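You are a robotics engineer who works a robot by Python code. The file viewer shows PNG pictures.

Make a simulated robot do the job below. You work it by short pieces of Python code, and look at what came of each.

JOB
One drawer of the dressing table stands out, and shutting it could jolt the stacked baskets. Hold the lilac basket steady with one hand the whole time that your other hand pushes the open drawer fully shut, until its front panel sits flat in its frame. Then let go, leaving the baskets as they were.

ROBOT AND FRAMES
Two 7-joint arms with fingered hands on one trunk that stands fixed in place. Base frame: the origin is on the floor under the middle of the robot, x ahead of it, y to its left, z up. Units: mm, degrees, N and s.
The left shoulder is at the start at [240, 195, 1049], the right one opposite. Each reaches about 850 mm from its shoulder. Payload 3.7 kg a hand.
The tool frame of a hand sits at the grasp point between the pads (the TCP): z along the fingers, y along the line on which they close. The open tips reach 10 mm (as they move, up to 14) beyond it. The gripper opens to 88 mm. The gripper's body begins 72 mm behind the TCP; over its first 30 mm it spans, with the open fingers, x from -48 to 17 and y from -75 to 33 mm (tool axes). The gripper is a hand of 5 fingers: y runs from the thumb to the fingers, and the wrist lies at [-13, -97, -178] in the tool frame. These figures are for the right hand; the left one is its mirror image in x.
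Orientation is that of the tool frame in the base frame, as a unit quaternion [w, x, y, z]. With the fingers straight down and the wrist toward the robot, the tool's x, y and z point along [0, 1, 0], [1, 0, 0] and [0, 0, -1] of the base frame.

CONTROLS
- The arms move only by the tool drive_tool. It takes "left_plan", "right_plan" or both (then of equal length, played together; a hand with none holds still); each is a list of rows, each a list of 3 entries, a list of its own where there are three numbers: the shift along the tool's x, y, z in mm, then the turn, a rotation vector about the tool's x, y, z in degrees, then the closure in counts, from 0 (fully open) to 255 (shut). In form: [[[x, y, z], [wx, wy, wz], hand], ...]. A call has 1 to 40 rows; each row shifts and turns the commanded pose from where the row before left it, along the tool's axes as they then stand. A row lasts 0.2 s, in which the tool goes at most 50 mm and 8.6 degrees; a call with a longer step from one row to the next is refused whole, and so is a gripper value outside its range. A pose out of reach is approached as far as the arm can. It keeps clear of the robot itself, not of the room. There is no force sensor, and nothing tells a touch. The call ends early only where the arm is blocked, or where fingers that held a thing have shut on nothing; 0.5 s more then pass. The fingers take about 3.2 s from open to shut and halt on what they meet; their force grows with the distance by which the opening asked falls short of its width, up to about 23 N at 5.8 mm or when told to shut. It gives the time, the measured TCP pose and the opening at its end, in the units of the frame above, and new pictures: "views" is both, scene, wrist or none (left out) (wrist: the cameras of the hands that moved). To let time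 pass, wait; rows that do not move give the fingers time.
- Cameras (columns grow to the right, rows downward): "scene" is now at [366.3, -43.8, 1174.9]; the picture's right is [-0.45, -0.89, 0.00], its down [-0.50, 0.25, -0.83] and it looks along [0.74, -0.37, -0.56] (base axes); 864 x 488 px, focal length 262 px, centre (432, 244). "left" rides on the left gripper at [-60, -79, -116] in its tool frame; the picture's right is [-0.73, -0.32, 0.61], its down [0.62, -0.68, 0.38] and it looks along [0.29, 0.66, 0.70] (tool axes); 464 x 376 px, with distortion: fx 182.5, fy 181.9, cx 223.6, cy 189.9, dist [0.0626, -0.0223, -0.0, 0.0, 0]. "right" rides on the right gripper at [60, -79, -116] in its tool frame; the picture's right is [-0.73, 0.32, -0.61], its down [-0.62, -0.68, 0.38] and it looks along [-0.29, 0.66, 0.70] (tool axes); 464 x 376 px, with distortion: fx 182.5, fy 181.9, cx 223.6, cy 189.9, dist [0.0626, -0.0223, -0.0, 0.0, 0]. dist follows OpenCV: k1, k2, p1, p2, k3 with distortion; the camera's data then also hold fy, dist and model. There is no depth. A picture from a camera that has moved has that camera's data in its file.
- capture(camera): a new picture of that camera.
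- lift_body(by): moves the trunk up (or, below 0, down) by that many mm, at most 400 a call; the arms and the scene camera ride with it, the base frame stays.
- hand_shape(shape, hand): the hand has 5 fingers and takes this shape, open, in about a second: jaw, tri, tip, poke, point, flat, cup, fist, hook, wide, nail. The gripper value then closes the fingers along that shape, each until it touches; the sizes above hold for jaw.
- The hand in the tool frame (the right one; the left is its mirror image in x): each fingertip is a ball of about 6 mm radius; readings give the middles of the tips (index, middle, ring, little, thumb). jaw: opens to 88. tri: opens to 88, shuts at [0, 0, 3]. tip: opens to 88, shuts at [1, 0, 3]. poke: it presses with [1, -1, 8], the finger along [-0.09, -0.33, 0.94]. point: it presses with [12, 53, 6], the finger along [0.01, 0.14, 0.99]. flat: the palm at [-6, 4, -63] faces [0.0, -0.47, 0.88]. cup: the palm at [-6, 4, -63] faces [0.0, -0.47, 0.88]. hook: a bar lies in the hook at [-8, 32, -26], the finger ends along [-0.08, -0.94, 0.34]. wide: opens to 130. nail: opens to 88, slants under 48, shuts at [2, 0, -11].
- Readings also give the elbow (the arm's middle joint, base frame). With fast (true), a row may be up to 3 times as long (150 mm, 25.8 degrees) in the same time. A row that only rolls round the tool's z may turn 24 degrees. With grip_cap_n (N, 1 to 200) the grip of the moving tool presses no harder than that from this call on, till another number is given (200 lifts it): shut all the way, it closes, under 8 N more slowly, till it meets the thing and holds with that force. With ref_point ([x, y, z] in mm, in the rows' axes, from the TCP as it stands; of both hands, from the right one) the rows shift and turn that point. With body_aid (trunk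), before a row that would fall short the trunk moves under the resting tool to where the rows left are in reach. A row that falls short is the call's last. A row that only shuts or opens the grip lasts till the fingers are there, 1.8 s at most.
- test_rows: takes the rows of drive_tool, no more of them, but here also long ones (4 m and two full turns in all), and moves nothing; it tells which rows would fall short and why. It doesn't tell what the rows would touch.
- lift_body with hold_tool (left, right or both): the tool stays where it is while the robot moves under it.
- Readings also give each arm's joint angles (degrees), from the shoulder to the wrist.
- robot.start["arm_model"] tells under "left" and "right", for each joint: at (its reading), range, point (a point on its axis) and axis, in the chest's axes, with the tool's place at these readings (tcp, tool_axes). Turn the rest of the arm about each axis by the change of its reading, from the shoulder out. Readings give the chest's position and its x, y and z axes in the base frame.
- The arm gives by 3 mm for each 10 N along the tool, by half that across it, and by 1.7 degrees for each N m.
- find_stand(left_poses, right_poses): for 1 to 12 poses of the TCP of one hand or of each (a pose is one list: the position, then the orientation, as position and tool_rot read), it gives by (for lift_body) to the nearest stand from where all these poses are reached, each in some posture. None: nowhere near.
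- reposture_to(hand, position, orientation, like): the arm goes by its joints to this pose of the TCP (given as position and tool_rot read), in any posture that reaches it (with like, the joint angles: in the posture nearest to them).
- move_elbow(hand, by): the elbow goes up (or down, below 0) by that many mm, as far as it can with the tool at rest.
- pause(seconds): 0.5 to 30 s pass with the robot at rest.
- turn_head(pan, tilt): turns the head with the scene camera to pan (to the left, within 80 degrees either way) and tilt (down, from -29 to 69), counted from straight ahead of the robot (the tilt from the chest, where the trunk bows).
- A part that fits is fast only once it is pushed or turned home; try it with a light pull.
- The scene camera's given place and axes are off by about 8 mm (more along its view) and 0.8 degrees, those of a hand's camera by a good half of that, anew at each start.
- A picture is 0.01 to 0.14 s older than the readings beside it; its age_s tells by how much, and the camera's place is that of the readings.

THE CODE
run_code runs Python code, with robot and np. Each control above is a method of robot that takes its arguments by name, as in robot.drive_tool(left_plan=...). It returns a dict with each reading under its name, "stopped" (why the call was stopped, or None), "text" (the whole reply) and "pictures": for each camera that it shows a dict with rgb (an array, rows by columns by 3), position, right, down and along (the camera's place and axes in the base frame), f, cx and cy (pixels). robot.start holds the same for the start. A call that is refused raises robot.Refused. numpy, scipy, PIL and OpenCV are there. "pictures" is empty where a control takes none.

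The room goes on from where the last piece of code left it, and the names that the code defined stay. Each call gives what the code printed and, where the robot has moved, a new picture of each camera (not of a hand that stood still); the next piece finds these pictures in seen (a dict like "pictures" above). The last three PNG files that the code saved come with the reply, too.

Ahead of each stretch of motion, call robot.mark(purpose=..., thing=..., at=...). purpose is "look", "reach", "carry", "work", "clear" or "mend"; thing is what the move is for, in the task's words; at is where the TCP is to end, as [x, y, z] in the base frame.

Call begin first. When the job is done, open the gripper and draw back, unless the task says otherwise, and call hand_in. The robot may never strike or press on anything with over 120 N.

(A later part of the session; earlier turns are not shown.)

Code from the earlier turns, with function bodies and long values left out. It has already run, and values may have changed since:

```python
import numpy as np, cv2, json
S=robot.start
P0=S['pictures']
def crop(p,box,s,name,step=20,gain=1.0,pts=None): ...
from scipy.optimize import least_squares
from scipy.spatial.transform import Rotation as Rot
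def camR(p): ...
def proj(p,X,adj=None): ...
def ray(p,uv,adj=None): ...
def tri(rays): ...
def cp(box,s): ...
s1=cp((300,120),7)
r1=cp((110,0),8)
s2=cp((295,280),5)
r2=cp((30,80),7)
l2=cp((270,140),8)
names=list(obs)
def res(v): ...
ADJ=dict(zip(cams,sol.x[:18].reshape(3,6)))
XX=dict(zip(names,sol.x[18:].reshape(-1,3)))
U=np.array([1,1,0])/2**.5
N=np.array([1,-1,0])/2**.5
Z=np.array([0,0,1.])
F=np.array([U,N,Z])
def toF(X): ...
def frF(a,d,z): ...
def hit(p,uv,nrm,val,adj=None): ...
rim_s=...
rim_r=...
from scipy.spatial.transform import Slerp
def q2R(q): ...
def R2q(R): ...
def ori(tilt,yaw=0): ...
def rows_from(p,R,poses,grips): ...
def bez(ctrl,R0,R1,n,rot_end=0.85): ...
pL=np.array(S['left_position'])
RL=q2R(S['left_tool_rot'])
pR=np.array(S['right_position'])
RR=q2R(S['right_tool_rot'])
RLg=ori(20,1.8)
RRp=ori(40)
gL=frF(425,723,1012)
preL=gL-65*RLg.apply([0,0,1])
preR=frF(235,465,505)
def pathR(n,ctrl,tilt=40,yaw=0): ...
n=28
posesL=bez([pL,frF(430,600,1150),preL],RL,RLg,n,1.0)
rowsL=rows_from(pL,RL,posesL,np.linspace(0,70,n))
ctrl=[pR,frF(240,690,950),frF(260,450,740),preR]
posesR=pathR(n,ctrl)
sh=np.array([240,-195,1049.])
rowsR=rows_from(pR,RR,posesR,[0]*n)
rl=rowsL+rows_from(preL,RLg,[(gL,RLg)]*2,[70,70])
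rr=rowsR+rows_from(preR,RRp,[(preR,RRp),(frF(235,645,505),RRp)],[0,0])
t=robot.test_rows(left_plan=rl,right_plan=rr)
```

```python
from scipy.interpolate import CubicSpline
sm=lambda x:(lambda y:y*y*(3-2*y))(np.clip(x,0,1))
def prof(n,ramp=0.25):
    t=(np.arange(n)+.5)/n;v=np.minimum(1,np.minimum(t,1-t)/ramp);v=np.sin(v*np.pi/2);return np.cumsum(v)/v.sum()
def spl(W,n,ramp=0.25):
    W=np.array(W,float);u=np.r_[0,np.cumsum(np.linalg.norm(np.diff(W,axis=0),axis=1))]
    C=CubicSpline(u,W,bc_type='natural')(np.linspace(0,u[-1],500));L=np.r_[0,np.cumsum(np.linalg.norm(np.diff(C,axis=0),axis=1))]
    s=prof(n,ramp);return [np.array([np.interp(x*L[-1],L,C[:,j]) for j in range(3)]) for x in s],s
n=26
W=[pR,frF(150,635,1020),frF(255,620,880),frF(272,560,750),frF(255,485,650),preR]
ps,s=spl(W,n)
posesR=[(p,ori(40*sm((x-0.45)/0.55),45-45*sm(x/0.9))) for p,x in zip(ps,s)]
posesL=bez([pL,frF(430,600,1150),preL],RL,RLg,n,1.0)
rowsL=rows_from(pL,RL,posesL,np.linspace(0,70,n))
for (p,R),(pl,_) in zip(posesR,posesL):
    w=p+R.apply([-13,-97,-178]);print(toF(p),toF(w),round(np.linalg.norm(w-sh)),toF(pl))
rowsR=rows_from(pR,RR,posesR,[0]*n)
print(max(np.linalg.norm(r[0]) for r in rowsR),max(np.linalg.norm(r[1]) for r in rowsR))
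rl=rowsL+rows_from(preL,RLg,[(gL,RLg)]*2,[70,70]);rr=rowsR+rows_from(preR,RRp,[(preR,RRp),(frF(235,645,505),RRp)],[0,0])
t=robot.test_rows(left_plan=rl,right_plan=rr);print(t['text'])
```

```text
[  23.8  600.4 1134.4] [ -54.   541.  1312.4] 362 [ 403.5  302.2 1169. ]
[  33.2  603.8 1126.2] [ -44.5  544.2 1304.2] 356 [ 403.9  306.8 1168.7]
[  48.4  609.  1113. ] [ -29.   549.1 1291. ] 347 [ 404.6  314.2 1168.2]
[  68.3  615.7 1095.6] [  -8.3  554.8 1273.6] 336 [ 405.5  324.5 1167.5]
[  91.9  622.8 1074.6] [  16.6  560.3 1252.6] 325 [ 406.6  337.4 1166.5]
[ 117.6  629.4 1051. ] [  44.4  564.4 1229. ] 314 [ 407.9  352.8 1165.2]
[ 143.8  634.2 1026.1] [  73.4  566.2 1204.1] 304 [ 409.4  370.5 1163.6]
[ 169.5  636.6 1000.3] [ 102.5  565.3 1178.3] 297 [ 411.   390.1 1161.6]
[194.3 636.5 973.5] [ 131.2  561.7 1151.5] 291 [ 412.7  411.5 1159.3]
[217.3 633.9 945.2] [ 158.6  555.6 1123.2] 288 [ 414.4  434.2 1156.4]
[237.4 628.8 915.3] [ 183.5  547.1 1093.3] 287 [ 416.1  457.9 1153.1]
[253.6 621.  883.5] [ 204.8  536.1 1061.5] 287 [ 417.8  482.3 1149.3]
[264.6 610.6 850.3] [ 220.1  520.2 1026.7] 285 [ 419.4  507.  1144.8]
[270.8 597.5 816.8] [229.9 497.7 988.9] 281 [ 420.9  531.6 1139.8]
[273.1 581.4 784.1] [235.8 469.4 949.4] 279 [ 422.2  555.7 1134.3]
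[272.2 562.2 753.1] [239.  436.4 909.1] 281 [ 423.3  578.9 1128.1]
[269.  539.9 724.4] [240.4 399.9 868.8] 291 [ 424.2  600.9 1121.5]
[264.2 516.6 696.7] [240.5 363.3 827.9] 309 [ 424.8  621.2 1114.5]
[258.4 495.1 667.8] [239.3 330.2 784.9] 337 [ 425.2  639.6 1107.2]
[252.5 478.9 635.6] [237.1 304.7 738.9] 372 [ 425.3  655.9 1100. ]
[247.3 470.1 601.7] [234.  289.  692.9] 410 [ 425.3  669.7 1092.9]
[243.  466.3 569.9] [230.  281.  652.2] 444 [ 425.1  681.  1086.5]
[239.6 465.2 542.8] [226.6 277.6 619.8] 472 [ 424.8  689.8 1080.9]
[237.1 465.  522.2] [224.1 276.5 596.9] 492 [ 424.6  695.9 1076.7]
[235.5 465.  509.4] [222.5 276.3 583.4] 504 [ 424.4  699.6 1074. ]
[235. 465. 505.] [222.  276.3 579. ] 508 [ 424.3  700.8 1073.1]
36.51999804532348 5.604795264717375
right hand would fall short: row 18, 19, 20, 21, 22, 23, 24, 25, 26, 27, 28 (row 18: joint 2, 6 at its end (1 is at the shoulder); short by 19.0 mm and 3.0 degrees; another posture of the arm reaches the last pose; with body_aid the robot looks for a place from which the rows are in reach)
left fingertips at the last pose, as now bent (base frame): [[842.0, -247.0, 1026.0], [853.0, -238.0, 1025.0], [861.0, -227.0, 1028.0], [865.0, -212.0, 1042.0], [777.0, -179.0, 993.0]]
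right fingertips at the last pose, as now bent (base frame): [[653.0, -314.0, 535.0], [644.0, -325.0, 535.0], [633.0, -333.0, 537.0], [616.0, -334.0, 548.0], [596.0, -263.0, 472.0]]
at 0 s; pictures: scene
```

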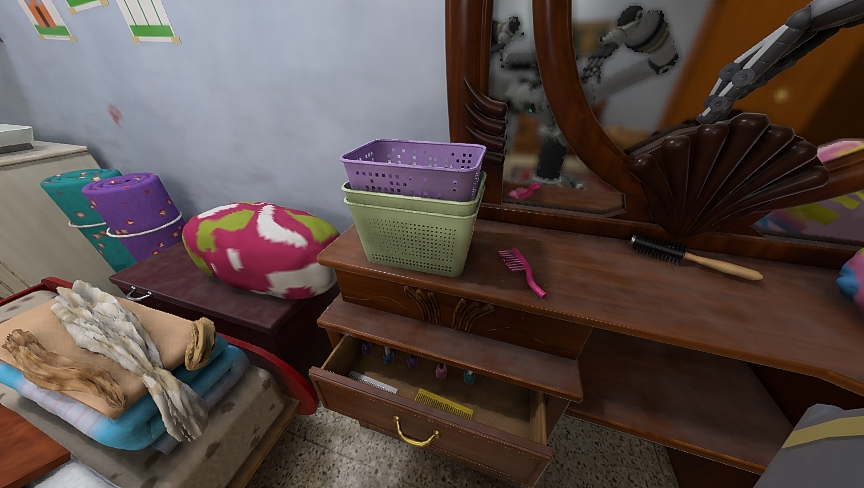

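```python
AM=S['arm_model'];CH=(np.array(S['chest position']),np.array(S['chest axes']).T)
def fk(h,q,ch=None):
    ch=ch or CH;m=AM[h];R=np.eye(3);t=np.zeros(3);pts=[]
    for i in range(7):
        p=np.array(m['point'][i]);a=np.array(m['axis'][i]);a/=np.linalg.norm(a)
        pts.append(R@p+t)
        Ri=Rot.from_rotvec(a*np.radians(q[i]-m['at'][i])).as_matrix()
        t=t+R@(p-Ri@p);R=R@Ri
    T=R@np.array(m['tcp'])+t;Rt=R@np.array(m['tool_axes']).T
    return ch[0]+ch[1]@T,Rot.from_matrix(ch[1]@Rt),ch[0]+np.array(pts)@ch[1].T
def ik(h,p,R,q0,w=0.02,ch=None):
    rg=np.array(AM[h]['range']);q0=np.clip(q0,rg[:,0]+.01,rg[:,1]-.01)
    def f(q):
        a,b,_=fk(h,q,ch);return np.r_[a-p,3*np.degrees((b*R.inv()).as_rotvec()),w*(q-q0)]
    s=least_squares(f,q0,bounds=(rg[:,0],rg[:,1]));return s.x,np.linalg.norm(s.fun[:6])
q=np.array(S['right_joint angles'])
for p,R in posesR:
    q,e=ik('right',p,R,q);print(q,round(e,1),toF(fk('right',q)[2][3]))
print()
rng=np.random.default_rng(0);rg=np.array(AM['right']['range']);out=[]
for i in range(30):
    q,e=ik('right',preR,RRp,rng.uniform(rg[:,0],rg[:,1]),0.005)
    if e<1: out.append(q)
for q in sorted(out,key=lambda q:q[1]): print(q,toF(fk('right',q)[2][3]))
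print()
q=np.array(S['left_joint angles'])
for p,R in posesL[::2]+[(gL,RLg)]:
    q,e=ik('left',p,R,q);print(q,round(e,1),toF(fk('left',q)[2][3]))
```

```text
[ 97.7 137.6 -24.9 122.5 130.2 -70.5   6.2] 0.0 [-263.4  343.7 1200.9]
[ 96.4 137.  -24.9 123.8 129.1 -68.5   7.7] 0.0 [-261.2  349.1 1203.7]
[ 94.  136.2 -24.8 125.7 127.  -65.1  10.5] 0.0 [-256.9  358.  1209.1]
[ 90.1 135.3 -24.3 128.1 123.9 -60.6  14.8] 0.0 [-249.3  370.5 1218.1]
[ 84.3 134.6 -22.9 130.5 119.5 -55.1  21.1] 0.0 [-237.   386.1 1231.2]
[ 76.5 134.5 -20.4 132.7 113.7 -49.1  29.7] 0.0 [-218.3  404.2 1248.6]
[ 67.1 135.4 -16.8 134.7 106.4 -43.2  41. ] 0.0 [-192.1  423.5 1268.6]
[ 57.1 136.8 -12.3 136.2  96.9 -38.8  55.5] 0.0 [-160.   445.  1286.2]
[ 47.  137.1  -6.6 137.2  85.4 -38.4  72.2] 0.0 [-127.7  472.3 1292.9]
[ 36.6 136.8   0.2 137.9  74.9 -41.4  88. ] 0.0 [ -95.4  502.7 1289.7]
[ 25.8 137.5   6.8 138.1  66.5 -45.7 101.9] 0.0 [ -59.9  530.7 1281.5]
[ 15.4 139.2  12.6 138.1  60.  -50.3 114.3] 0.0 [ -22.1  554.5 1269.2]
[  5.4 141.5  17.4 138.5  53.5 -56.2 126.5] 0.0 [  15.8  574.9 1250.8]
[ -4.6 144.9  21.3 139.2  47.1 -64.1 139. ] 0.0 [  56.8  591.3 1226.2]
[-16.3 147.   26.7 139.6  42.2 -76.  148.5] 0.0 [  92.2  608.8 1184. ]
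[-31.  147.   34.8 139.1  37.7 -91.6 153.4] 0.0 [ 113.5  625.7 1117.7]
[ -47.7  147.    44.2  137.1   31.5 -108.1  154.5] 0.0 [ 122.5  630.3 1036.8]
[ -59.   147.    48.5  134.8   24.4 -115.   154.3] 13.1 [118.5 624.5 981.5]
[ -65.8  147.    48.8  131.9   18.2 -115.   154.8] 34.2 [111.5 617.4 948.4]
[ -66.   147.    44.4  132.3   15.9 -114.8  158.4] 58.0 [109.5 617.2 946.3]
[ -66.   147.    40.4  130.1   14.1 -109.6  160.8] 81.9 [107.7 617.2 945.1]
[ -66.   147.    37.2  127.5   12.5 -104.3  162.4] 100.9 [106.2 617.3 944.3]
[-66.  147.   34.9 125.1  11.5 -99.5 163.5] 115.4 [105.2 617.4 943.8]
[-66.  147.   33.4 123.2  11.1 -95.6 164.3] 125.4 [104.4 617.5 943.5]
[-66.  147.   32.5 121.9  10.9 -93.  164.8] 131.3 [104.  617.5 943.3]
[-66.  147.   32.3 121.5  10.9 -92.1 165. ] 133.3 [103.9 617.5 943.2]

[  10.1  -23.    -1.4   86.3 -127.7  -48.3  123.3] [ 33.5 125.  770.3]
[ 10.1 -23.   -1.4  86.3  52.3  48.3 -56.7] [ 33.5 125.  770.3]
[ 10.1 -23.   -1.4  86.3  52.3  48.3 -56.7] [ 33.5 125.  770.3]
[ 10.1 -23.   -1.4  86.3  52.3  48.3 -56.7] [ 33.5 125.  770.3]
[  10.4  -19.    -5.9   86.3 -121.3  -51.8  120.1] [ 17.9 136.9 763.2]
[ 10.4 -18.5  -6.5  86.3  59.5  52.4 -60.3] [ 15.8 138.7 762.3]
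[ 20.9   7.2 -38.2  86.3  93.3  81.4 -67.8] [-47.3 262.2 728.3]
[ 25.7  12.4 -47.   86.3 -79.2 -88.9 113.1] [-48.4 298.5 725.3]
[ 34.6  18.6 -61.6  86.3 -67.6 -99.8 116.4] [-38.2 352.6 725.7]
[  46.1   22.5  -78.8   86.3  -53.6 -110.5  122.6] [-12.1 405.6 732.7]
[  49.7   23.   -84.    86.3  -49.  -113.4  125.1] [ -1.7 419.4 735.9]
[  52.    23.1  -87.2   86.3  -46.2 -115.   126.7] [  5.1 427.3 738.1]
[ 52.   23.1 -87.2  86.3 133.8 115.  -53.3] [  5.1 427.3 738.1]

[ 165.1   34.3  -59.5  123.8  105.4 -115.    92.4] 0.0 [ 588.    78.1 1226.5]
[ 164.3   33.4  -60.   123.   103.1 -113.9   90.8] 0.0 [ 588.2   84.5 1224.3]
[ 162.8   31.8  -61.1  121.4   98.9 -111.7   87.6] 0.0 [ 588.5   96.6 1219.8]
[ 160.7   29.7  -62.8  118.8   93.4 -108.1   83. ] 0.0 [ 588.3  112.8 1213.3]
[ 158.3   27.   -64.9  115.1   87.2 -103.2   77.4] 0.0 [ 587.   132.2 1204.6]
[155.7  24.  -67.1 110.3  81.1 -97.1  71.1] 0.0 [ 584.3  153.7 1193.9]
[152.9  20.5 -69.2 104.6  75.8 -90.2  64.4] 0.0 [ 579.6  176.5 1181.4]
[150.   16.8 -71.   98.   71.6 -82.8  57.5] 0.0 [ 572.7  199.5 1167.6]
[147.2  13.1 -72.4  91.   68.8 -75.5  50.6] 0.0 [ 563.9  221.5 1153.2]
[144.7   9.5 -73.4  84.2  67.2 -68.8  44.1] 0.0 [ 553.9  241.  1139.1]
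[142.5   6.5 -74.1  78.5  66.6 -63.4  38.4] 0.0 [ 544.3  256.6 1126.5]
[140.8   4.3 -74.4  74.4  66.5 -59.5  34.2] 0.0 [ 536.9  267.1 1116.9]
[139.9   3.2 -74.6  72.3  66.6 -57.5  32. ] 0.0 [ 532.9  272.4 1111.5]
[134.4   1.  -77.9  69.4  62.  -51.9  32.4] 0.0 [ 526.3  284.5 1078.4]
at 0 s; pictures: none, as the robot has not moved
```

```python
q0=np.array(S['right_joint angles'])
RRp=ori(35,15);preR=frF(215,460,508)
for seed in ([15,10,-30,90,90,60,-60],[10,25,-30,90,90,60,-60],[15,15,-30,90,-90,-60,120]):
    q1,e=ik('right',preR,RRp,np.array(seed,float));print('goal',q1,e)
    for x in np.linspace(0,1,13):
        p,R,J=fk('right',q0+(q1-q0)*x);print(toF(p),'w',toF(J[5]),'el',toF(J[3]),J[3],np.round(toF(R.apply([0,0,1]))*100))
```

```text
goal [ 10.   11.8 -30.4  97.3  90.7  60.1 -71.5] 0.0038192359498432533
[  21.3  600.2 1137.4] w [ -56.   540.9 1315.3] el [-263.5  343.2 1200.7] [  56.4 -429.  1200.7] [   0.   -0. -100.]
[  80.1  650.2 1109.4] w [ -22.   599.5 1277.1] el [-251.5  411.  1192.9] [ 112.8 -468.5 1192.9] [   9.    4. -100.]
[ 139.3  688.2 1070. ] w [  12.8  648.9 1223.6] el [-233.9  471.4 1169. ] [ 168.  -498.7 1169. ] [ 20.   6. -98.]
[ 194.8  714.2 1021.3] w [  46.2  685.4 1156.4] el [-213.3  520.3 1130.2] [ 217.1 -518.8 1130.2] [ 33.   6. -94.]
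[243.2 728.7 965.5] w [  76.3  706.1 1078.5] el [-192.4  554.2 1079.2] [ 255.9 -527.9 1079.2] [ 46.   5. -89.]
[282.  732.7 904.3] w [101.6 708.8 994. ] el [-173.2  570.6 1019.9] [ 281.  -525.9 1019.9] [ 57.   6. -82.]
[309.1 726.7 839.6] w [121.1 692.4 907.6] el [-157.1  568.1  957.1] [ 290.6 -512.7  957.1] [ 66.  10. -75.]
[323.4 710.6 772.9] w [134.6 657.1 824.2] el [-144.7  546.7  895.6] [ 284.3 -488.9  895.6] [ 71.  17. -69.]
[324.3 684.1 706.4] w [142.7 604.3 748.9] el [-135.8  507.9  840.4] [ 263.1 -455.2  840.4] [ 71.  27. -65.]
[312.2 646.1 642.9] w [146.9 536.9 686. ] el [-129.5  454.2  795.9] [ 229.6 -412.8  795.9] [ 66.  38. -65.]
[288.2 596.  585.8] w [148.9 458.5 638.8] el [-124.   389.3  765.3] [ 187.6 -363.   765.3] [ 54.  48. -69.]
[254.7 533.6 539.4] w [151.1 373.9 609.4] el [-117.4  317.6  750.9] [ 141.6 -307.6  750.9] [ 37.  54. -75.]
[215. 460. 508.] w [155.9 288.1 598.1] el [-107.4  243.9  752.9] [  96.5 -248.4  752.9] [ 15.  55. -82.]
goal [ 11.4  14.  -33.2  97.3  92.9  62.9 -71.4] 0.00393690763810264
[  21.3  600.2 1137.4] w [ -56.   540.9 1315.3] el [-263.5  343.2 1200.7] [  56.4 -429.  1200.7] [   0.   -0. -100.]
[  79.7  650.3 1109.6] w [ -23.   599.4 1277. ] el [-251.8  410.  1193.1] [ 111.9 -467.9 1193.1] [   9.    4. -100.]
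[ 138.2  688.8 1070.5] w [  11.   648.8 1223.4] el [-234.5  469.6 1169.9] [ 166.2 -497.9 1169.9] [ 21.   6. -98.]
[ 193.1  715.5 1022.2] w [  43.9  685.5 1156.3] el [-214.4  518.3 1132.2] [ 214.8 -518.1 1132.2] [ 33.   6. -94.]
[240.9 730.9 966.5] w [  73.7  706.4 1078.7] el [-193.8  552.5 1082.6] [ 253.6 -527.7 1082.6] [ 46.   6. -89.]
[279.2 735.7 905.2] w [ 98.9 709.3 994.3] el [-174.8  569.8 1024.7] [ 279.3 -526.5 1024.7] [ 57.   7. -82.]
[306.  730.2 840.1] w [118.5 693.2 908. ] el [-158.7  568.9  962.9] [ 290.1 -514.5  962.9] [ 66.  11. -75.]
[320.2 714.4 772.9] w [132.3 658.1 824.7] el [-146.2  549.7  902. ] [ 285.4 -492.1  902. ] [ 70.  18. -69.]
[321.2 687.6 705.9] w [140.9 605.5 749.4] el [-137.1  513.4  846.8] [ 266.1 -460.   846.8] [ 70.  27. -66.]
[309.5 649.  642.1] w [145.5 538.  686.3] el [-130.7  462.3  801.4] [ 234.5 -419.3  801.4] [ 65.  38. -66.]
[286.2 597.9 585. ] w [148.1 459.5 638.9] el [-125.3  399.8  769.2] [ 194.1 -371.3  769.2] [ 54.  48. -70.]
[253.6 534.5 538.9] w [150.7 374.5 609.4] el [-119.2  329.9  752.4] [ 149.  -317.5  752.4] [ 37.  54. -76.]
[215. 460. 508.] w [155.9 288.1 598.1] el [-110.1  257.4  751.6] [ 104.1 -259.8  751.6] [ 15.  55. -82.]
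goal [ 10.6  12.7 -31.7  97.3 -88.3 -61.4 108.5] 0.0038217616391881945
[  21.3  600.2 1137.4] w [ -56.   540.9 1315.3] el [-263.5  343.2 1200.7] [  56.4 -429.  1200.7] [   0.   -0. -100.]
[  31.5  670.4 1094.8] w [ -22.5  599.5 1277.1] el [-251.6  410.6 1193. ] [ 112.4 -468.2 1193. ] [-10.   3. -99.]
[  47.8  732.6 1042.2] w [  12.   648.8 1223.5] el [-234.2  470.6 1169.4] [ 167.2 -498.4 1169.4] [-17.   7. -98.]
[ 68.2 782.4 979.7] w [  45.2  685.4 1156.3] el [-213.8  519.4 1131.1] [ 216.1 -518.5 1131.1] [-21.  12. -97.]
[ 90.5 816.3 908.9] w [  75.2  706.2 1078.6] el [-193.   553.4 1080.7] [ 254.9 -527.8 1080.7] [-23.  17. -96.]
[112.5 831.6 833. ] w [100.4 709.  994.1] el [-173.9  570.2 1022. ] [ 280.3 -526.2 1022. ] [-23.  23. -94.]
[132.6 826.7 756. ] w [120.  692.7 907.8] el [-157.8  568.5  959.6] [ 290.4 -513.5  959.6] [-21.  29. -93.]
[149.7 801.6 682.6] w [133.6 657.5 824.4] el [-145.4  548.1  898.4] [ 284.8 -490.3  898.4] [-18.  35. -92.]
[163.8 757.6 617.5] w [141.9 604.8 749.1] el [-136.4  510.4  843.2] [ 264.4 -457.3  843.2] [-13.  40. -91.]
[175.7 697.3 564.8] w [146.3 537.4 686.1] el [-130.1  457.8  798.3] [ 231.8 -415.7  798.3] [ -7.  45. -89.]
[186.9 624.4 528. ] w [148.5 458.9 638.8] el [-124.7  393.9  767. ] [ 190.4 -366.7  767. ] [ -0.  49. -87.]
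[199.3 543.6 508.9] w [150.9 374.1 609.3] el [-118.2  323.   751.5] [ 144.8 -312.   751.5] [  7.  53. -85.]
[215. 460. 508.] w [155.9 288.1 598.1] el [-108.7  249.8  752.3] [  99.8 -253.5  752.3] [ 15.  55. -82.]
at 0 s; pictures: none, as the robot has not moved
```

```python
for uv in [(592,322),(822,366),(863,384)]: print('top edge',toF(hit(P0['scene'],uv,Z,775,ADJ['scene'])))
for uv in [(570,410),(760,468)]: print('shelf edge',[toF(hit(P0['scene'],uv,Z,z,ADJ['scene'])) for z in (450,500)])
for uv in [(125,275),(137,374)]: print('shelf edge r',[toF(hit(P0['right'],uv,Z,z,ADJ['right'])) for z in (450,500)])
boxes=[((70,600),(508,700),(450,603)),((20,655),(626,1000),(0,632)),((-1000,670),(700,1000),(400,780)),((275,580),(700,920),(775,1032)),((285,390),(480,520),(510,540))]
def clr(X):
    f=toF(X);best=1e9
    for b in boxes:
        b=np.array(b);dd=np.maximum(b[:,0]-f,f-b[:,1]);best=min(best,np.linalg.norm(np.maximum(dd,0))+min(dd.max(),0))
    return best
RRp=ori(35,15);preR=frF(215,455,508)
q1,e=ik('right',preR,RRp,np.array([15,30,-40,90,90,60,-60.]));print(q1)
ss=np.linspace(0,1,21);B=np.array([np.sin(k*np.pi*ss) for k in (1,2,3)]).T
def path(c,ss=ss): 
    B=np.array([np.sin(k*np.pi*ss) for k in (1,2,3)]).T
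    return q0+(q1-q0)*ss[:,None]+B@c.reshape(3,7)
def cost(c):
    Q=path(c);P=np.array([fk('right',q)[0] for q in Q])
    cl=np.array([clr(p) for p in P]);need=np.minimum(75,52+200*(1-ss))
    return np.r_[np.diff(Q,axis=0).ravel(),0.25*np.diff(P,axis=0).ravel(),0.5*np.diff(P,2,axis=0).ravel(),np.maximum(0,need-cl),3*np.maximum(0,Q[:,3]-134)]
so=least_squares(cost,np.zeros(21),max_nfev=40);cj=so.x
q=q0.copy()
for qq in path(cj):
    p,R,J=fk('right',qq);q,e=ik('right',p,R,q);print(toF(p),round(clr(p)),qq,'|',q,round(e))
```

```text
top edge [ 38.  689.3 775. ]
top edge [-296.7  703.1  775. ]
top edge [-330.4  683.5  775. ]
shelf edge [array([-11.8, 694.5, 450. ]), array([  4.7, 666.3, 500. ])]
shelf edge [array([-391.1,  692.7,  450. ]), array([-348.4,  664.6,  500. ])]
shelf edge r [array([ -1.4, 676.8, 450. ]), array([ -0.8, 665.9, 500. ])]
shelf edge r [array([-296.2,  677.1,  450. ]), array([-277.2,  666.2,  500. ])]
[ 13.8  17.3 -38.6  97.2  96.1  68.1 -70.8]
[  21.3  600.2 1137.4] 292 [ 97.8 137.6 -24.7 121.9 130.6 -71.2   5.7] | [ 97.8 137.6 -24.7 121.9 130.6 -71.2   5.7] 0
[  51.   607.  1095.6] 251 [ 92.4 133.8 -26.6 124.5 130.6 -66.8   2.1] | [ 93.9 131.8 -26.3 124.5 129.  -68.6   3.7] 0
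[  77.4  607.  1052.7] 219 [ 87.1 129.9 -28.4 126.9 130.5 -62.2  -1.4] | [ 90.4 126.1 -28.5 126.9 127.1 -65.8   1.8] 0
[ 100.9  602.2 1010.8] 200 [ 81.7 126.1 -30.  129.1 129.9 -57.2  -5. ] | [ 87.6 120.7 -31.4 129.1 124.9 -62.6  -0.3] 0
[122.2 594.5 970.8] 186 [ 76.2 122.3 -31.4 131.  128.9 -51.7  -8.7] | [ 85.2 115.6 -34.9 131.  122.3 -58.6  -2.7] 0
[142.3 585.2 932.7] 175 [ 70.6 118.3 -32.6 132.5 127.3 -45.6 -12.3] | [ 83.1 111.1 -39.2 132.5 119.5 -53.5  -5.5] 0
[161.8 574.8 896.2] 169 [ 64.9 114.1 -33.7 133.5 125.3 -38.8 -16.1] | [ 80.9 107.1 -44.  133.5 116.7 -47.   -8.8] 0
[180.7 563.  860.5] 159 [ 59.  109.5 -34.7 134.1 122.8 -31.3 -19.8] | [ 78.4 103.3 -49.1 134.1 114.  -39.  -12.6] 0
[198.7 549.2 825.3] 158 [ 52.8 104.3 -35.8 134.3 120.1 -23.3 -23.6] | [ 75.3  99.6 -54.5 134.3 111.7 -29.6 -16.8] 0
[214.7 532.8 790.5] 168 [ 46.6  98.5 -37.1 134.  117.4 -14.8 -27.4] | [ 71.6  95.7 -59.9 134.  110.1 -18.9 -21.3] 0
[227.8 514.1 756.4] 153 [ 40.2  92.  -38.6 133.3 114.7  -6.1 -31.3] | [ 67.3  91.4 -65.1 133.3 110.7  -7.1 -27.6] 0
[237.1 494.  723.3] 121 [ 34.1  84.8 -40.3 132.1 112.2   2.8 -35.2] | [ 61.1  86.4 -68.6 132.1 102.2   5.4 -24.2] 0
[242.4 473.8 691.6] 95 [ 28.3  77.2 -42.  130.4 109.9  11.6 -39.1] | [ 56.   80.6 -72.7 130.4 104.8  18.  -31.2] 0
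[244.1 455.1 661.4] 79 [ 23.1  69.1 -43.5 128.2 107.9  20.1 -43. ] | [ 50.6  74.3 -75.5 128.2 105.6  30.3 -35.9] 0
[243.3 439.9 632.9] 74 [ 18.8  61.  -44.7 125.4 106.   28.3 -47. ] | [ 45.5  67.6 -77.  125.4 106.6  41.9 -40.1] 0
[240.9 429.9 606.4] 78 [ 15.5  52.9 -45.4 122.  104.4  36.  -51. ] | [ 41.2  60.7 -77.3 122.  107.7  52.5 -44.2] 0
[237.7 426.4 582.1] 82 [ 13.3  45.1 -45.3 117.9 102.8  43.2 -54.9] | [ 37.8  54.  -76.6 117.9 109.   61.9 -48.3] 0
[233.9 429.7 560. ] 74 [ 12.2  37.6 -44.5 113.3 101.2  49.9 -58.9] | [ 35.5  47.7 -75.2 113.3 110.4  70.4 -52.3] 0
[229.1 438.2 540.3] 70 [ 12.1  30.6 -43.  108.3  99.5  56.2 -62.9] | [ 34.2  41.8 -73.1 108.3 111.8  77.9 -56.3] 0
[222.8 448.4 523.1] 60 [ 12.8  23.8 -40.9 102.8  97.8  62.2 -66.8] | [ 33.6  36.2 -70.8 102.8 113.3  84.8 -60.3] 0
[215. 455. 508.] 53 [ 13.8  17.3 -38.6  97.2  96.1  68.1 -70.8] | [ 33.4  30.7 -68.4  97.2 114.8  91.2 -64.3] 0
at 0 s; pictures: none, as the robot has not moved
```

```python
n=26
fine=np.linspace(0,1,201);Pf=np.array([fk('right',q)[0] for q in path(cj,fine)]);Lf=np.r_[0,np.cumsum(np.linalg.norm(np.diff(Pf,axis=0),axis=1))]
sv=np.interp(prof(n)*Lf[-1],Lf,fine)
posesR=[fk('right',q)[:2] for q in path(cj,sv)];posesR[-1]=(preR,RRp)
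rowsR=rows_from(pR,RR,posesR,[0]*n)
print(max(np.linalg.norm(r[0]) for r in rowsR),max(np.linalg.norm(r[1]) for r in rowsR))
rl=rowsL+rows_from(preL,RLg,[(gL,RLg)]*2,[70,70]);rr=rowsR+rows_from(preR,RRp,[(preR,RRp),(frF(215,645,508),RRp)],[0,0])
t=robot.test_rows(left_plan=rl,right_plan=rr);print(t['text'])
```

```text
34.416363548669715 12.577072661740813
right hand would fall short: row 24, 25, 26, 27 (row 24: the arm would meet the robot's body; short by 4.0 mm and 2.0 degrees; another posture of the arm reaches the last pose; with body_aid the robot looks for a place from which the rows are in reach)
left fingertips at the last pose, as now bent (base frame): [[842.0, -247.0, 1026.0], [853.0, -238.0, 1025.0], [861.0, -227.0, 1028.0], [865.0, -212.0, 1042.0], [777.0, -179.0, 993.0]]
right fingertips at the last pose, as now bent (base frame): [[646.0, -320.0, 534.0], [641.0, -333.0, 534.0], [632.0, -344.0, 537.0], [616.0, -350.0, 549.0], [573.0, -283.0, 479.0]]
at 0 s; pictures: scene
```

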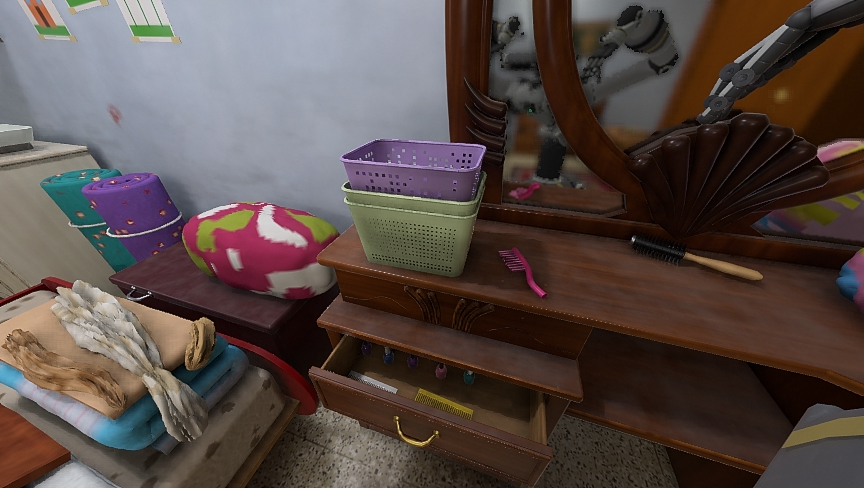

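```python
def makeR(a,d,z,tilt,yaw,n=28):
    global q1,cj,preR,RRp
    RRp=ori(tilt,yaw);preR=frF(a,d,z)
    q1,e=ik('right',preR,RRp,np.array([15,35,-40,95,90,60,-60.]))
    def cost(c):
        Q=path(c);FKs=[fk('right',q) for q in Q];P=np.array([f[0] for f in FKs])
        dR=np.array([np.degrees((FKs[i+1][1]*FKs[i][1].inv()).as_rotvec()) for i in range(len(Q)-1)])
        cl=np.array([clr(p) for p in P]);need=np.minimum(70,508-d+80*(1-ss))
        return np.r_[np.diff(Q,axis=0).ravel(),0.25*np.diff(P,axis=0).ravel(),0.8*dR.ravel(),0.5*np.diff(P,2,axis=0).ravel(),np.maximum(0,need-cl),3*np.maximum(0,Q[:,3]-134)]
    cj=least_squares(cost,cj,max_nfev=15).x
    FKs=[fk('right',q) for q in path(cj,fine)]
    dl=[np.hypot(np.linalg.norm(FKs[i+1][0]-FKs[i][0]),4*np.degrees((FKs[i+1][1]*FKs[i][1].inv()).magnitude())) for i in range(200)]
    Lf=np.r_[0,np.cumsum(dl)];sv=np.interp(prof(n,.2)*Lf[-1],Lf,fine)
    poses=[fk('right',q)[:2] for q in path(cj,sv)];poses[-1]=(preR,RRp)
    return poses
n=28
posesL=bez([pL,frF(430,600,1150),preL],RL,RLg,n,1.0)
rowsL=rows_from(pL,RL,posesL,np.linspace(0,70,n))
posesR=makeR(185,465,512,32,20)
rowsR=rows_from(pR,RR,posesR,[0]*n)
print(max(np.linalg.norm(r[0]) for r in rowsR),max(np.linalg.norm(r[1]) for r in rowsR))
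q=q0.copy()
for p,R in posesR:
    q,e=ik('right',p,R,q);print(toF(p),round(clr(p)),np.round(toF(R.apply([0,0,100]))),q,round(e))
rl=rowsL+rows_from(preL,RLg,[(gL,RLg)]*2,[70,70]);rr=rowsR+rows_from(preR,RRp,[(preR,RRp),(preR+180*N,RRp)],[0,0])
t=robot.test_rows(left_plan=rl,right_plan=rr);print(t['text'])
```

```text
34.659495235128865 7.789439235793093
[  24.1  601.3 1133.9] 288 [  -0.   -1. -100.] [ 97.5 137.1 -24.9 122.1 130.5 -70.9   5.7] 0
[  31.9  604.2 1123.3] 277 [  -0.   -3. -100.] [ 96.6 135.7 -25.6 122.8 130.1 -69.9   5.5] 0
[  43.9  607.8 1106. ] 260 [  -0.   -5. -100.] [ 95.3 133.5 -26.8 123.8 129.5 -68.3   5.3] 0
[  58.8  610.8 1082.9] 239 [  -0.   -9. -100.] [ 93.8 130.6 -28.6 125.1 128.6 -66.2   5.1] 0
[  75.1  612.1 1055.6] 220 [  0. -13. -99.] [ 92.2 127.4 -31.  126.6 127.4 -63.5   4.7] 0
[  91.6  611.4 1026.1] 204 [  1. -18. -98.] [ 90.7 124.  -34.  128.2 126.  -60.3   4.2] 0
[107.6 608.8 996.1] 191 [  2. -21. -98.] [ 89.4 120.8 -37.5 129.6 124.4 -56.6   3.5] 0
[123.3 604.9 965.7] 179 [  4. -25. -97.] [ 88.  117.6 -41.3 130.8 122.5 -52.2   2.5] 0
[138.6 599.5 935.2] 169 [  6. -28. -96.] [ 86.5 114.6 -45.4 131.9 120.4 -47.1   1.1] 0
[153.4 592.9 904.6] 162 [ 10. -30. -95.] [ 84.8 111.6 -49.8 132.8 118.1 -41.2  -0.5] 0
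[167.5 584.5 874. ] 149 [ 14. -32. -94.] [ 82.8 108.6 -54.2 133.5 115.6 -34.7  -2.4] 0
[180.3 574.1 843.7] 141 [ 18. -33. -93.] [ 80.5 105.5 -58.7 133.9 112.8 -27.5  -4.4] 0
[191.7 561.4 813.6] 143 [ 23. -34. -91.] [ 77.7 102.4 -63.  134.2 109.6 -19.8  -6. ] 0
[201.1 546.3 784. ] 154 [ 29. -34. -89.] [ 74.   99.1 -66.8 134.3 104.4 -11.4  -5.8] 0
[208.4 529.2 755.2] 152 [ 35. -34. -88.] [ 77.1  95.3 -77.2 134.1  79.4  -3.7  13.9] 0
[213.6 510.7 727.2] 124 [ 41. -32. -86.] [ 67.1  91.5 -75.3 133.7 124.9   7.2 -36.4] 0
[216.6 491.9 700.1] 98 [ 46. -29. -84.] [ 62.6  87.  -78.4 133.  116.7  16.9 -33.1] 0
[217.7 474.3 673.9] 79 [ 51. -24. -83.] [ 58.3  82.  -81.4 131.7 114.1  27.2 -35.2] 0
[217.2 459.8 648.7] 66 [ 55. -17. -82.] [ 54.1  76.5 -83.6 129.9 113.1  37.7 -38.7] 0
[215.5 450.4 624.7] 62 [ 56.  -7. -83.] [ 50.3  70.8 -84.8 127.3 113.1  47.8 -42.5] 0
[213.1 446.9 602.2] 61 [ 55.   4. -83.] [ 47.1  65.1 -85.1 124.1 113.6  57.2 -46.1] 0
[209.8 448.5 581.5] 60 [ 52.  15. -84.] [ 44.5  59.8 -84.5 120.5 114.6  65.6 -49.5] 0
[205.7 453.4 562.4] 55 [ 46.  26. -85.] [ 42.6  54.7 -83.4 116.5 115.9  73.1 -52.4] 0
[200.6 459.1 545.5] 49 [ 39.  35. -85.] [ 41.1  50.1 -82.  112.4 117.3  79.5 -55. ] 0
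[195.  463.4 531.4] 45 [ 31.  42. -85.] [ 40.1  46.2 -80.6 108.7 118.7  84.7 -57.2] 0
[189.9 465.1 520.8] 43 [ 24.  47. -85.] [ 39.3  43.1 -79.5 105.7 119.9  88.5 -58.8] 0
[186.3 465.2 514.2] 43 [ 20.  49. -85.] [ 38.9  41.2 -78.7 103.8 120.7  90.9 -59.9] 0
[185. 465. 512.] 43 [ 18.  50. -85.] [ 38.7  40.5 -78.5 103.1 121.   91.7 -60.2] 0
right hand would fall short: row 27, 28, 29 (row 27: the arm would meet the robot's body; short by 5.0 mm and 2.0 degrees; another posture of the arm reaches the last pose; with body_aid the robot looks for a place from which the rows are in reach)
left fingertips at the last pose, as now bent (base frame): [[842.0, -247.0, 1026.0], [852.0, -237.0, 1025.0], [861.0, -226.0, 1028.0], [865.0, -212.0, 1042.0], [777.0, -178.0, 993.0]]
right fingertips at the last pose, as now bent (base frame): [[628.0, -338.0, 536.0], [623.0, -352.0, 536.0], [616.0, -364.0, 539.0], [601.0, -371.0, 551.0], [549.0, -307.0, 485.0]]
at 0 s; pictures: scene
```

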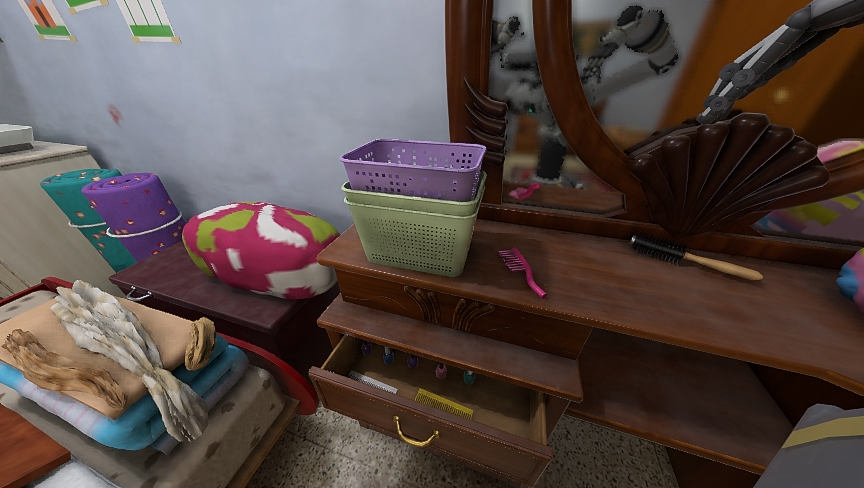

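```python
base_poses=list(posesR);bp,bR=preR.copy(),RRp
def variant(a,d,z,tilt,yaw,k=1.0):
    pe=frF(a,d,z);Re=ori(tilt,yaw);out=[];s=prof(n,.2);sl=Slerp([0,1],Rot.concatenate([RR,Re]))
    for (p,R),x in zip(base_poses,s):
        w=sm((x-.4)/.6);R1=Rot.from_rotvec((Re*bR.inv()).as_rotvec()*w)*R
        R0=sl(min(1,x)**2);R1=Rot.from_rotvec((R1*R0.inv()).as_rotvec()*k)*R0
        out.append((p+(pe-bp)*w,R1))
    return out
for v in [(185,470,515,22,10,1),(185,470,515,22,10,.5),(185,470,515,22,10,0),(160,470,515,30,15,1),(160,470,515,30,15,.5),(160,470,515,30,15,0),(185,475,520,28,10,.5),(170,470,515,25,15,.5)]:
    po=variant(*v);pe,Re=po[-1]
    rr=rows_from(pR,RR,po+[(pe,Re),(pe+175*N,Re)],[0]*(n+2))
    t=robot.test_rows(left_plan=rl,right_plan=rr);print(v,t['text'].split('\n')[0][:200])
```

```text
(185, 470, 515, 22, 10, 1) every row is in reach
(185, 470, 515, 22, 10, 0.5) right hand would fall short: row 12, 13, 14, 15, 16, 17, 18, 19, 20, 21, 22, 23, 24, 25, 26, 27, 28, 29, 30 (row 12: joint 4 at its end (1 is at the shoulder); short by 35.0 mm and 2.0 degrees; anothe
(185, 470, 515, 22, 10, 0) right hand would fall short: row 8, 9, 10, 11, 12, 13, 14, 15, 16, 17, 18, 19, 20, 21, 22, 23, 24, 25, 26, 27, 28, 29, 30 (row 8: joint 4 at its end (1 is at the shoulder); short by 12.0 mm and 0.0 de
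(160, 470, 515, 30, 15, 1) every row is in reach
(160, 470, 515, 30, 15, 0.5) right hand would fall short: row 12, 13, 14, 15, 16, 17, 18, 19, 20, 21, 22, 23, 24, 25, 26, 27, 28, 29, 30 (row 12: joint 4 at its end (1 is at the shoulder); short by 35.0 mm and 2.0 degrees; anothe
(160, 470, 515, 30, 15, 0) right hand would fall short: row 8, 9, 10, 11, 12, 13, 14, 15, 16, 17, 18, 19, 20, 21, 22, 23, 24, 25, 26, 27, 28, 29, 30 (row 8: joint 4 at its end (1 is at the shoulder); short by 13.0 mm and 1.0 de
(185, 475, 520, 28, 10, 0.5) right hand would fall short: row 12, 13, 14, 15, 16, 17, 18, 19, 20, 21, 22, 23, 24, 25, 26, 27, 28, 29, 30 (row 12: joint 4 at its end (1 is at the shoulder); short by 35.0 mm and 2.0 degrees; anothe
(170, 470, 515, 25, 15, 0.5) right hand would fall short: row 12, 13, 14, 15, 16, 17, 18, 19, 20, 21, 22, 23, 24, 25, 26, 27, 28, 29, 30 (row 12: joint 4 at its end (1 is at the shoulder); short by 35.0 mm and 2.0 degrees; anothe
at 0 s; pictures: scene
```

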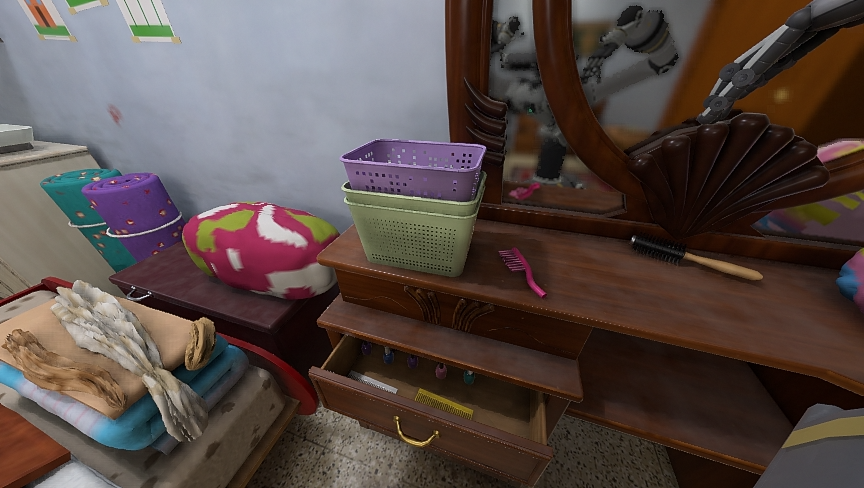

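```python
posesR=variant(165,470,515,29,12,1);preR,RRp=posesR[-1]
rowsR=rows_from(pR,RR,posesR,np.linspace(10,255,n))
print(max(np.linalg.norm(r[0]) for r in rowsR),max(np.linalg.norm(r[1]) for r in rowsR))
hp=np.array([[x,y,z] for x in(-48,23) for y in (-44,35) for z in (-109,-10)]+[[60,-79,-116]])
q=q0.copy();ql=np.array(S['left_joint angles'])
for (p,R),(pl,Rl) in zip(posesR,posesL):
    q,e=ik('right',p,R,q);J=fk('right',q)[2];ql,_=ik('left',pl,Rl,ql);Jl=fk('left',ql)[2]
    A=np.r_[np.linspace(J[3],J[5],6),np.linspace(J[5],p,5)];Bq=np.r_[np.linspace(Jl[3],Jl[5],6),np.linspace(Jl[5],pl,5)]
    print(toF(p),'hand',round(min(clr(x) for x in p+R.apply(hp))),'arm',round(min(clr(x) for x in A[:8])),'other',round(np.linalg.norm(A[:,None]-Bq,axis=2).min()))
rr=rowsR+rows_from(preR,RRp,[(preR,RRp),(preR+175*N,RRp)],[255,255])
print(robot.test_rows(left_plan=rl,right_plan=rr)['text'])
```

```text
34.659495235128865 8.243178721530915
[  24.1  601.3 1133.9] hand 254 arm 414 other 485
[  31.9  604.2 1123.3] hand 242 arm 401 other 479
[  43.9  607.8 1106. ] hand 224 arm 380 other 470
[  58.8  610.8 1082.9] hand 203 arm 355 other 459
[  75.1  612.1 1055.6] hand 183 arm 326 other 447
[  91.6  611.4 1026.1] hand 166 arm 298 other 435
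[107.6 608.8 996.1] hand 156 arm 273 other 425
[123.3 604.9 965.7] hand 142 arm 251 other 415
[138.6 599.5 935.2] hand 128 arm 234 other 407
[153.4 592.9 904.6] hand 119 arm 223 other 401
[167.5 584.5 874. ] hand 105 arm 217 other 398
[180.3 574.1 843.7] hand 89 arm 205 other 400
[191.1 561.5 813.7] hand 86 arm 181 other 406
[199.6 546.7 784.3] hand 96 arm 165 other 417
[205.6 529.9 755.6] hand 97 arm 162 other 433
[209.1 511.9 727.8] hand 100 arm 173 other 455
[210.3 493.5 701.1] hand 71 arm 184 other 480
[209.3 476.4 675.2] hand 46 arm 158 other 508
[206.7 462.4 650.3] hand 39 arm 142 other 535
[203.  453.6 626.6] hand 25 arm 137 other 561
[198.6 450.5 604.4] hand 6 arm 140 other 583
[193.6 452.6 583.9] hand 1 arm 144 other 601
[187.9 457.8 565.1] hand 0 arm 147 other 616
[181.7 463.8 548.3] hand -2 arm 151 other 629
[175.4 468.3 534.3] hand -2 arm 154 other 635
[170.  470.1 523.8] hand 0 arm 157 other 638
[166.3 470.2 517.2] hand 2 arm 160 other 640
[165. 470. 515.] hand 3 arm 161 other 640
every row is in reach
left fingertips at the last pose, as now bent (base frame): [[842.0, -247.0, 1026.0], [852.0, -237.0, 1025.0], [861.0, -226.0, 1028.0], [865.0, -212.0, 1042.0], [777.0, -178.0, 993.0]]
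right fingertips at the last pose, as now bent (base frame): [[612.0, -359.0, 537.0], [606.0, -371.0, 537.0], [597.0, -382.0, 539.0], [582.0, -388.0, 552.0], [537.0, -315.0, 490.0]]
at 0 s; pictures: scene
```

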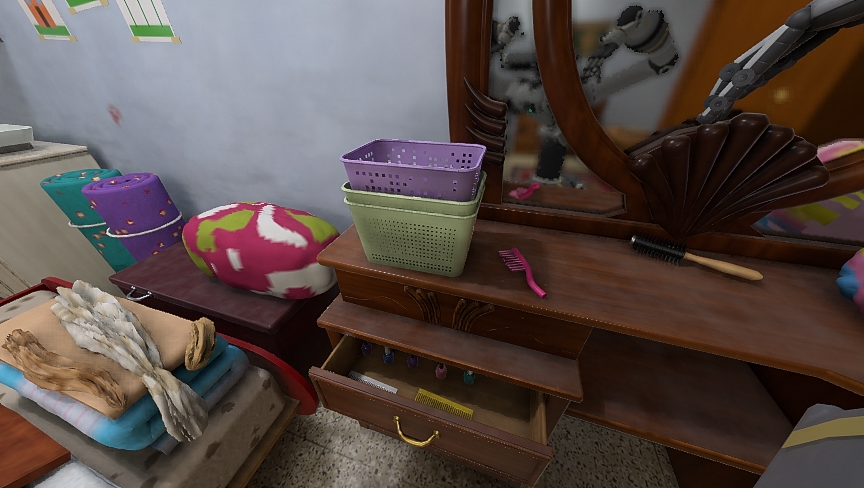

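```python
def retime(poses,n,ramp=.25):
    P=np.array([p for p,_ in poses]);Rs=Rot.concatenate([R for _,R in poses])
    dl=[np.hypot(np.linalg.norm(P[i+1]-P[i]),4*np.degrees((Rs[i+1]*Rs[i].inv()).magnitude()))+1e-6 for i in range(len(P)-1)]
    L=np.r_[0,np.cumsum(dl)];sl=Slerp(L,Rs);cs=CubicSpline(L,P)
    return [(cs(min(x*L[-1],L[-1])),sl(min(x*L[-1],L[-1]))) for x in prof(n,ramp)]
m=22
pr1=retime([(pR,RR)]+posesR[:19],m)
pl1=bez([pL,frF(430,600,1150),preL],RL,RLg,m,1.0)
rowsL1=rows_from(pL,RL,pl1,np.linspace(0,80,m));rowsR1=rows_from(pR,RR,pr1,np.linspace(10,255,m))
print(max(np.linalg.norm(r[0]) for r in rowsR1),max(np.linalg.norm(r[1]) for r in rowsR1))
t=robot.test_rows(left_plan=rowsL1,right_plan=rowsR1);print(t['text'])
if t['text'].startswith('every row') and max(np.linalg.norm(r[1]) for r in rowsR1)<8.5:
    robot.mark(purpose='reach',thing='lilac basket',at=preL.tolist())
    r=robot.hand_shape(shape='tri',hand='left');r=robot.hand_shape(shape='fist',hand='right');print(r['text'])
    r=robot.drive_tool(left_plan=rowsL1,right_plan=rowsR1);print(r['text'])
    cL=pl1[-1];cR=pr1[-1];print(cL[0],R2q(cL[1]),cR[0],R2q(cR[1]))
```

```text
32.77567406743097 4.295851326203351
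every row is in reach
left fingertips at the last pose, as now bent (base frame): [[826.0, -232.0, 1087.0], [837.0, -222.0, 1086.0], [845.0, -211.0, 1089.0], [849.0, -197.0, 1104.0], [761.0, -163.0, 1054.0]]
right fingertips at the last pose, as now bent (base frame): [[518.0, -173.0, 668.0], [523.0, -184.0, 661.0], [525.0, -198.0, 657.0], [521.0, -217.0, 664.0], [427.0, -183.0, 632.0]]
t: 2.5
left_position: [497.9, 72.6, 1169.1]
left_tool_rot: [0.001, 0.707, 0.708, 0.0]
left_finger_gap: 86.5
left_shape: tri
left_fingertips: [[-7.3, 48.9, 1.7], [6.9, 49.9, 3.2], [20.7, -5.9, -45.9], [30.1, -6.8, -52.3], [0.4, -50.4, 1.4]]
left_joint angles: [165.2, 34.1, -59.5, 123.5, 105.5, -115.2, 92.4]
left_elbow: [467.6, 361.6, 1227.3]
right_position: [438.3, -409.2, 1137.2]
right_tool_rot: [0.0, 0.707, 0.707, 0.0]
right_finger_gap: 0.1
right_shape: fist
right_fingertips: [[4.6, -5.4, -44.7], [-8.0, -6.5, -44.8], [-21.4, -8.8, -49.0], [-32.6, -9.4, -51.3], [17.0, 18.5, -17.0]]
right_joint angles: [97.8, 137.6, -24.7, 121.9, 130.6, -71.2, 5.7]
right_elbow: [53.8, -423.3, 1201.0]
trunk travel left (down, up): [-79.0, 337.0]
chest position: [226.1, -0.4, 1062.4]
chest axes: [[0.7602, 0.0, -0.6496], [0.0, 1.0, 0.0], [0.6496, 0.0, 0.7602]]
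head pan, tilt: [-26.8, 33.9]
t: 9.5
left_position: [795.1, -197.3, 1073.4]
left_tool_rot: [0.158, 0.903, 0.393, 0.068]
left_finger_gap: 60.3
left_shape: tri
left_fingertips: [[-7.0, 36.7, 4.1], [6.8, 36.6, 3.2], [21.6, -5.9, -48.1], [30.1, -6.8, -52.3], [1.0, -36.8, 1.6]]
left_joint angles: [139.2, 2.5, -73.5, 71.5, 65.7, -58.3, 31.4]
left_elbow: [571.9, 179.5, 1105.2]
right_position: [473.0, -181.4, 651.8]
right_tool_rot: [-0.057, 0.621, 0.724, 0.295]
right_finger_gap: 0.1
right_shape: fist
right_fingertips: [[4.1, -4.1, -49.3], [-7.8, -5.7, -47.5], [-19.7, -8.2, -52.9], [-30.6, -8.2, -55.6], [17.2, 15.1, -16.1]]
right_joint angles: [48.9, 77.8, -79.4, 131.1, -65.7, -40.1, 142.4]
right_elbow: [257.8, -513.4, 948.6]
left joints allow a turn about the tool's z of: [60.0, -80.0]
right joints allow a turn about the tool's z of: [140.0, -40.0]
trunk travel left (down, up): [-79.0, 337.0]
chest position: [226.2, -0.4, 1062.2]
chest axes: [[0.7598, -0.0001, -0.6501], [0.0001, 1.0, -0.0001], [0.6501, 0.0, 0.7598]]
head pan, tilt: [-26.8, 33.9]
[ 795.6 -195.5 1073.1] [np.float64(0.15936641829541914), np.float64(0.9038118707364016), np.float64(0.3911143217895765), np.float64(0.068964007472995)] [ 473.2 -180.8  650.3] [np.float64(-0.0565580131816746), np.float64(0.6234135286340496), np.float64(0.7225933609187946), np.float64(0.293284159505871)]
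at 10 s; pictures: scene, right, left
```

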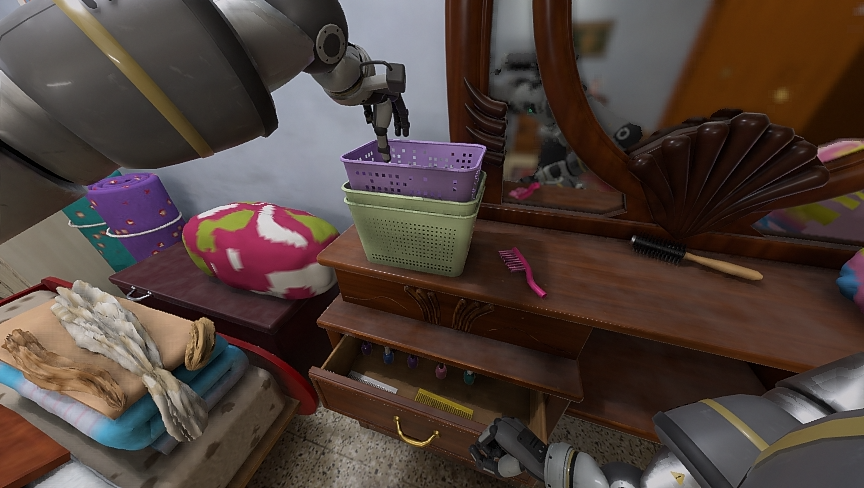

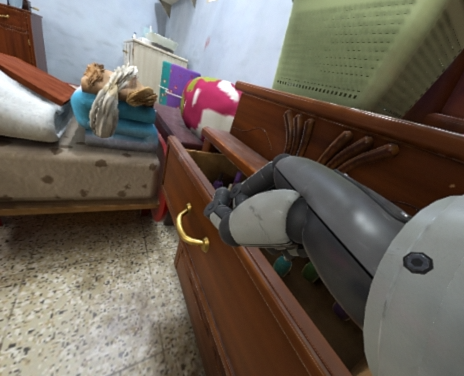

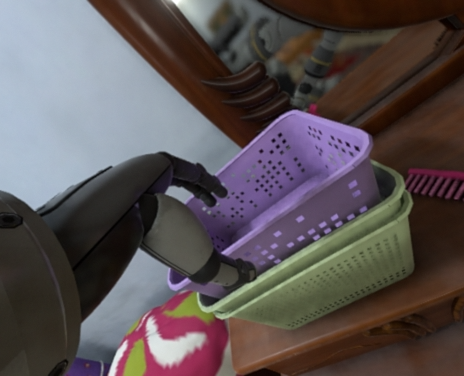

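```python
P1=dict(seen);r1s=r
hp_=[XX[k] for k in names if k.startswith('hole')]+[XX['g_TR'],XX['g_BR'],XX['top_corner']]
rimX=[hit(P0['right'],r1(*q),Z,1027,ADJ['right']) for q in rim_r]
crop(P1['left'],(150,95,430,376),5,'a.png',gain=1.2,pts=proj(P1['left'],np.array(hp_+rimX),ADJ['left']))
tips=lambda r,h:np.array(r[h+'_position'])+q2R(r[h+'_tool_rot']).apply(np.array(r[h+'_fingertips']))
crop(P1['scene'],(320,50,500,230),7,'b.png',gain=1.3,pts=proj(P1['scene'],np.r_[tips(r,'left'),hp_],ADJ['scene']))
crop(P1['right'],(140,100,380,376),5,'c.png',gain=1.6,pts=proj(P1['right'],np.r_[tips(r,'right'),[XX[k] for k in ['h_L','h_R','h_mid','dr_TLb','dr_BL','ledge_L','top_corner']]],ADJ['right']))
print(toF(tips(r,'left')))
```

```text
[[ 417.   737.9 1082. ]
 [ 430.8  737.  1082.8]
 [ 443.6  679.1 1116.6]
 [ 452.   676.6 1120.3]
 [ 422.5  667.6 1059.4]]
at 10 s; pictures: a.png, b.png, c.png
```

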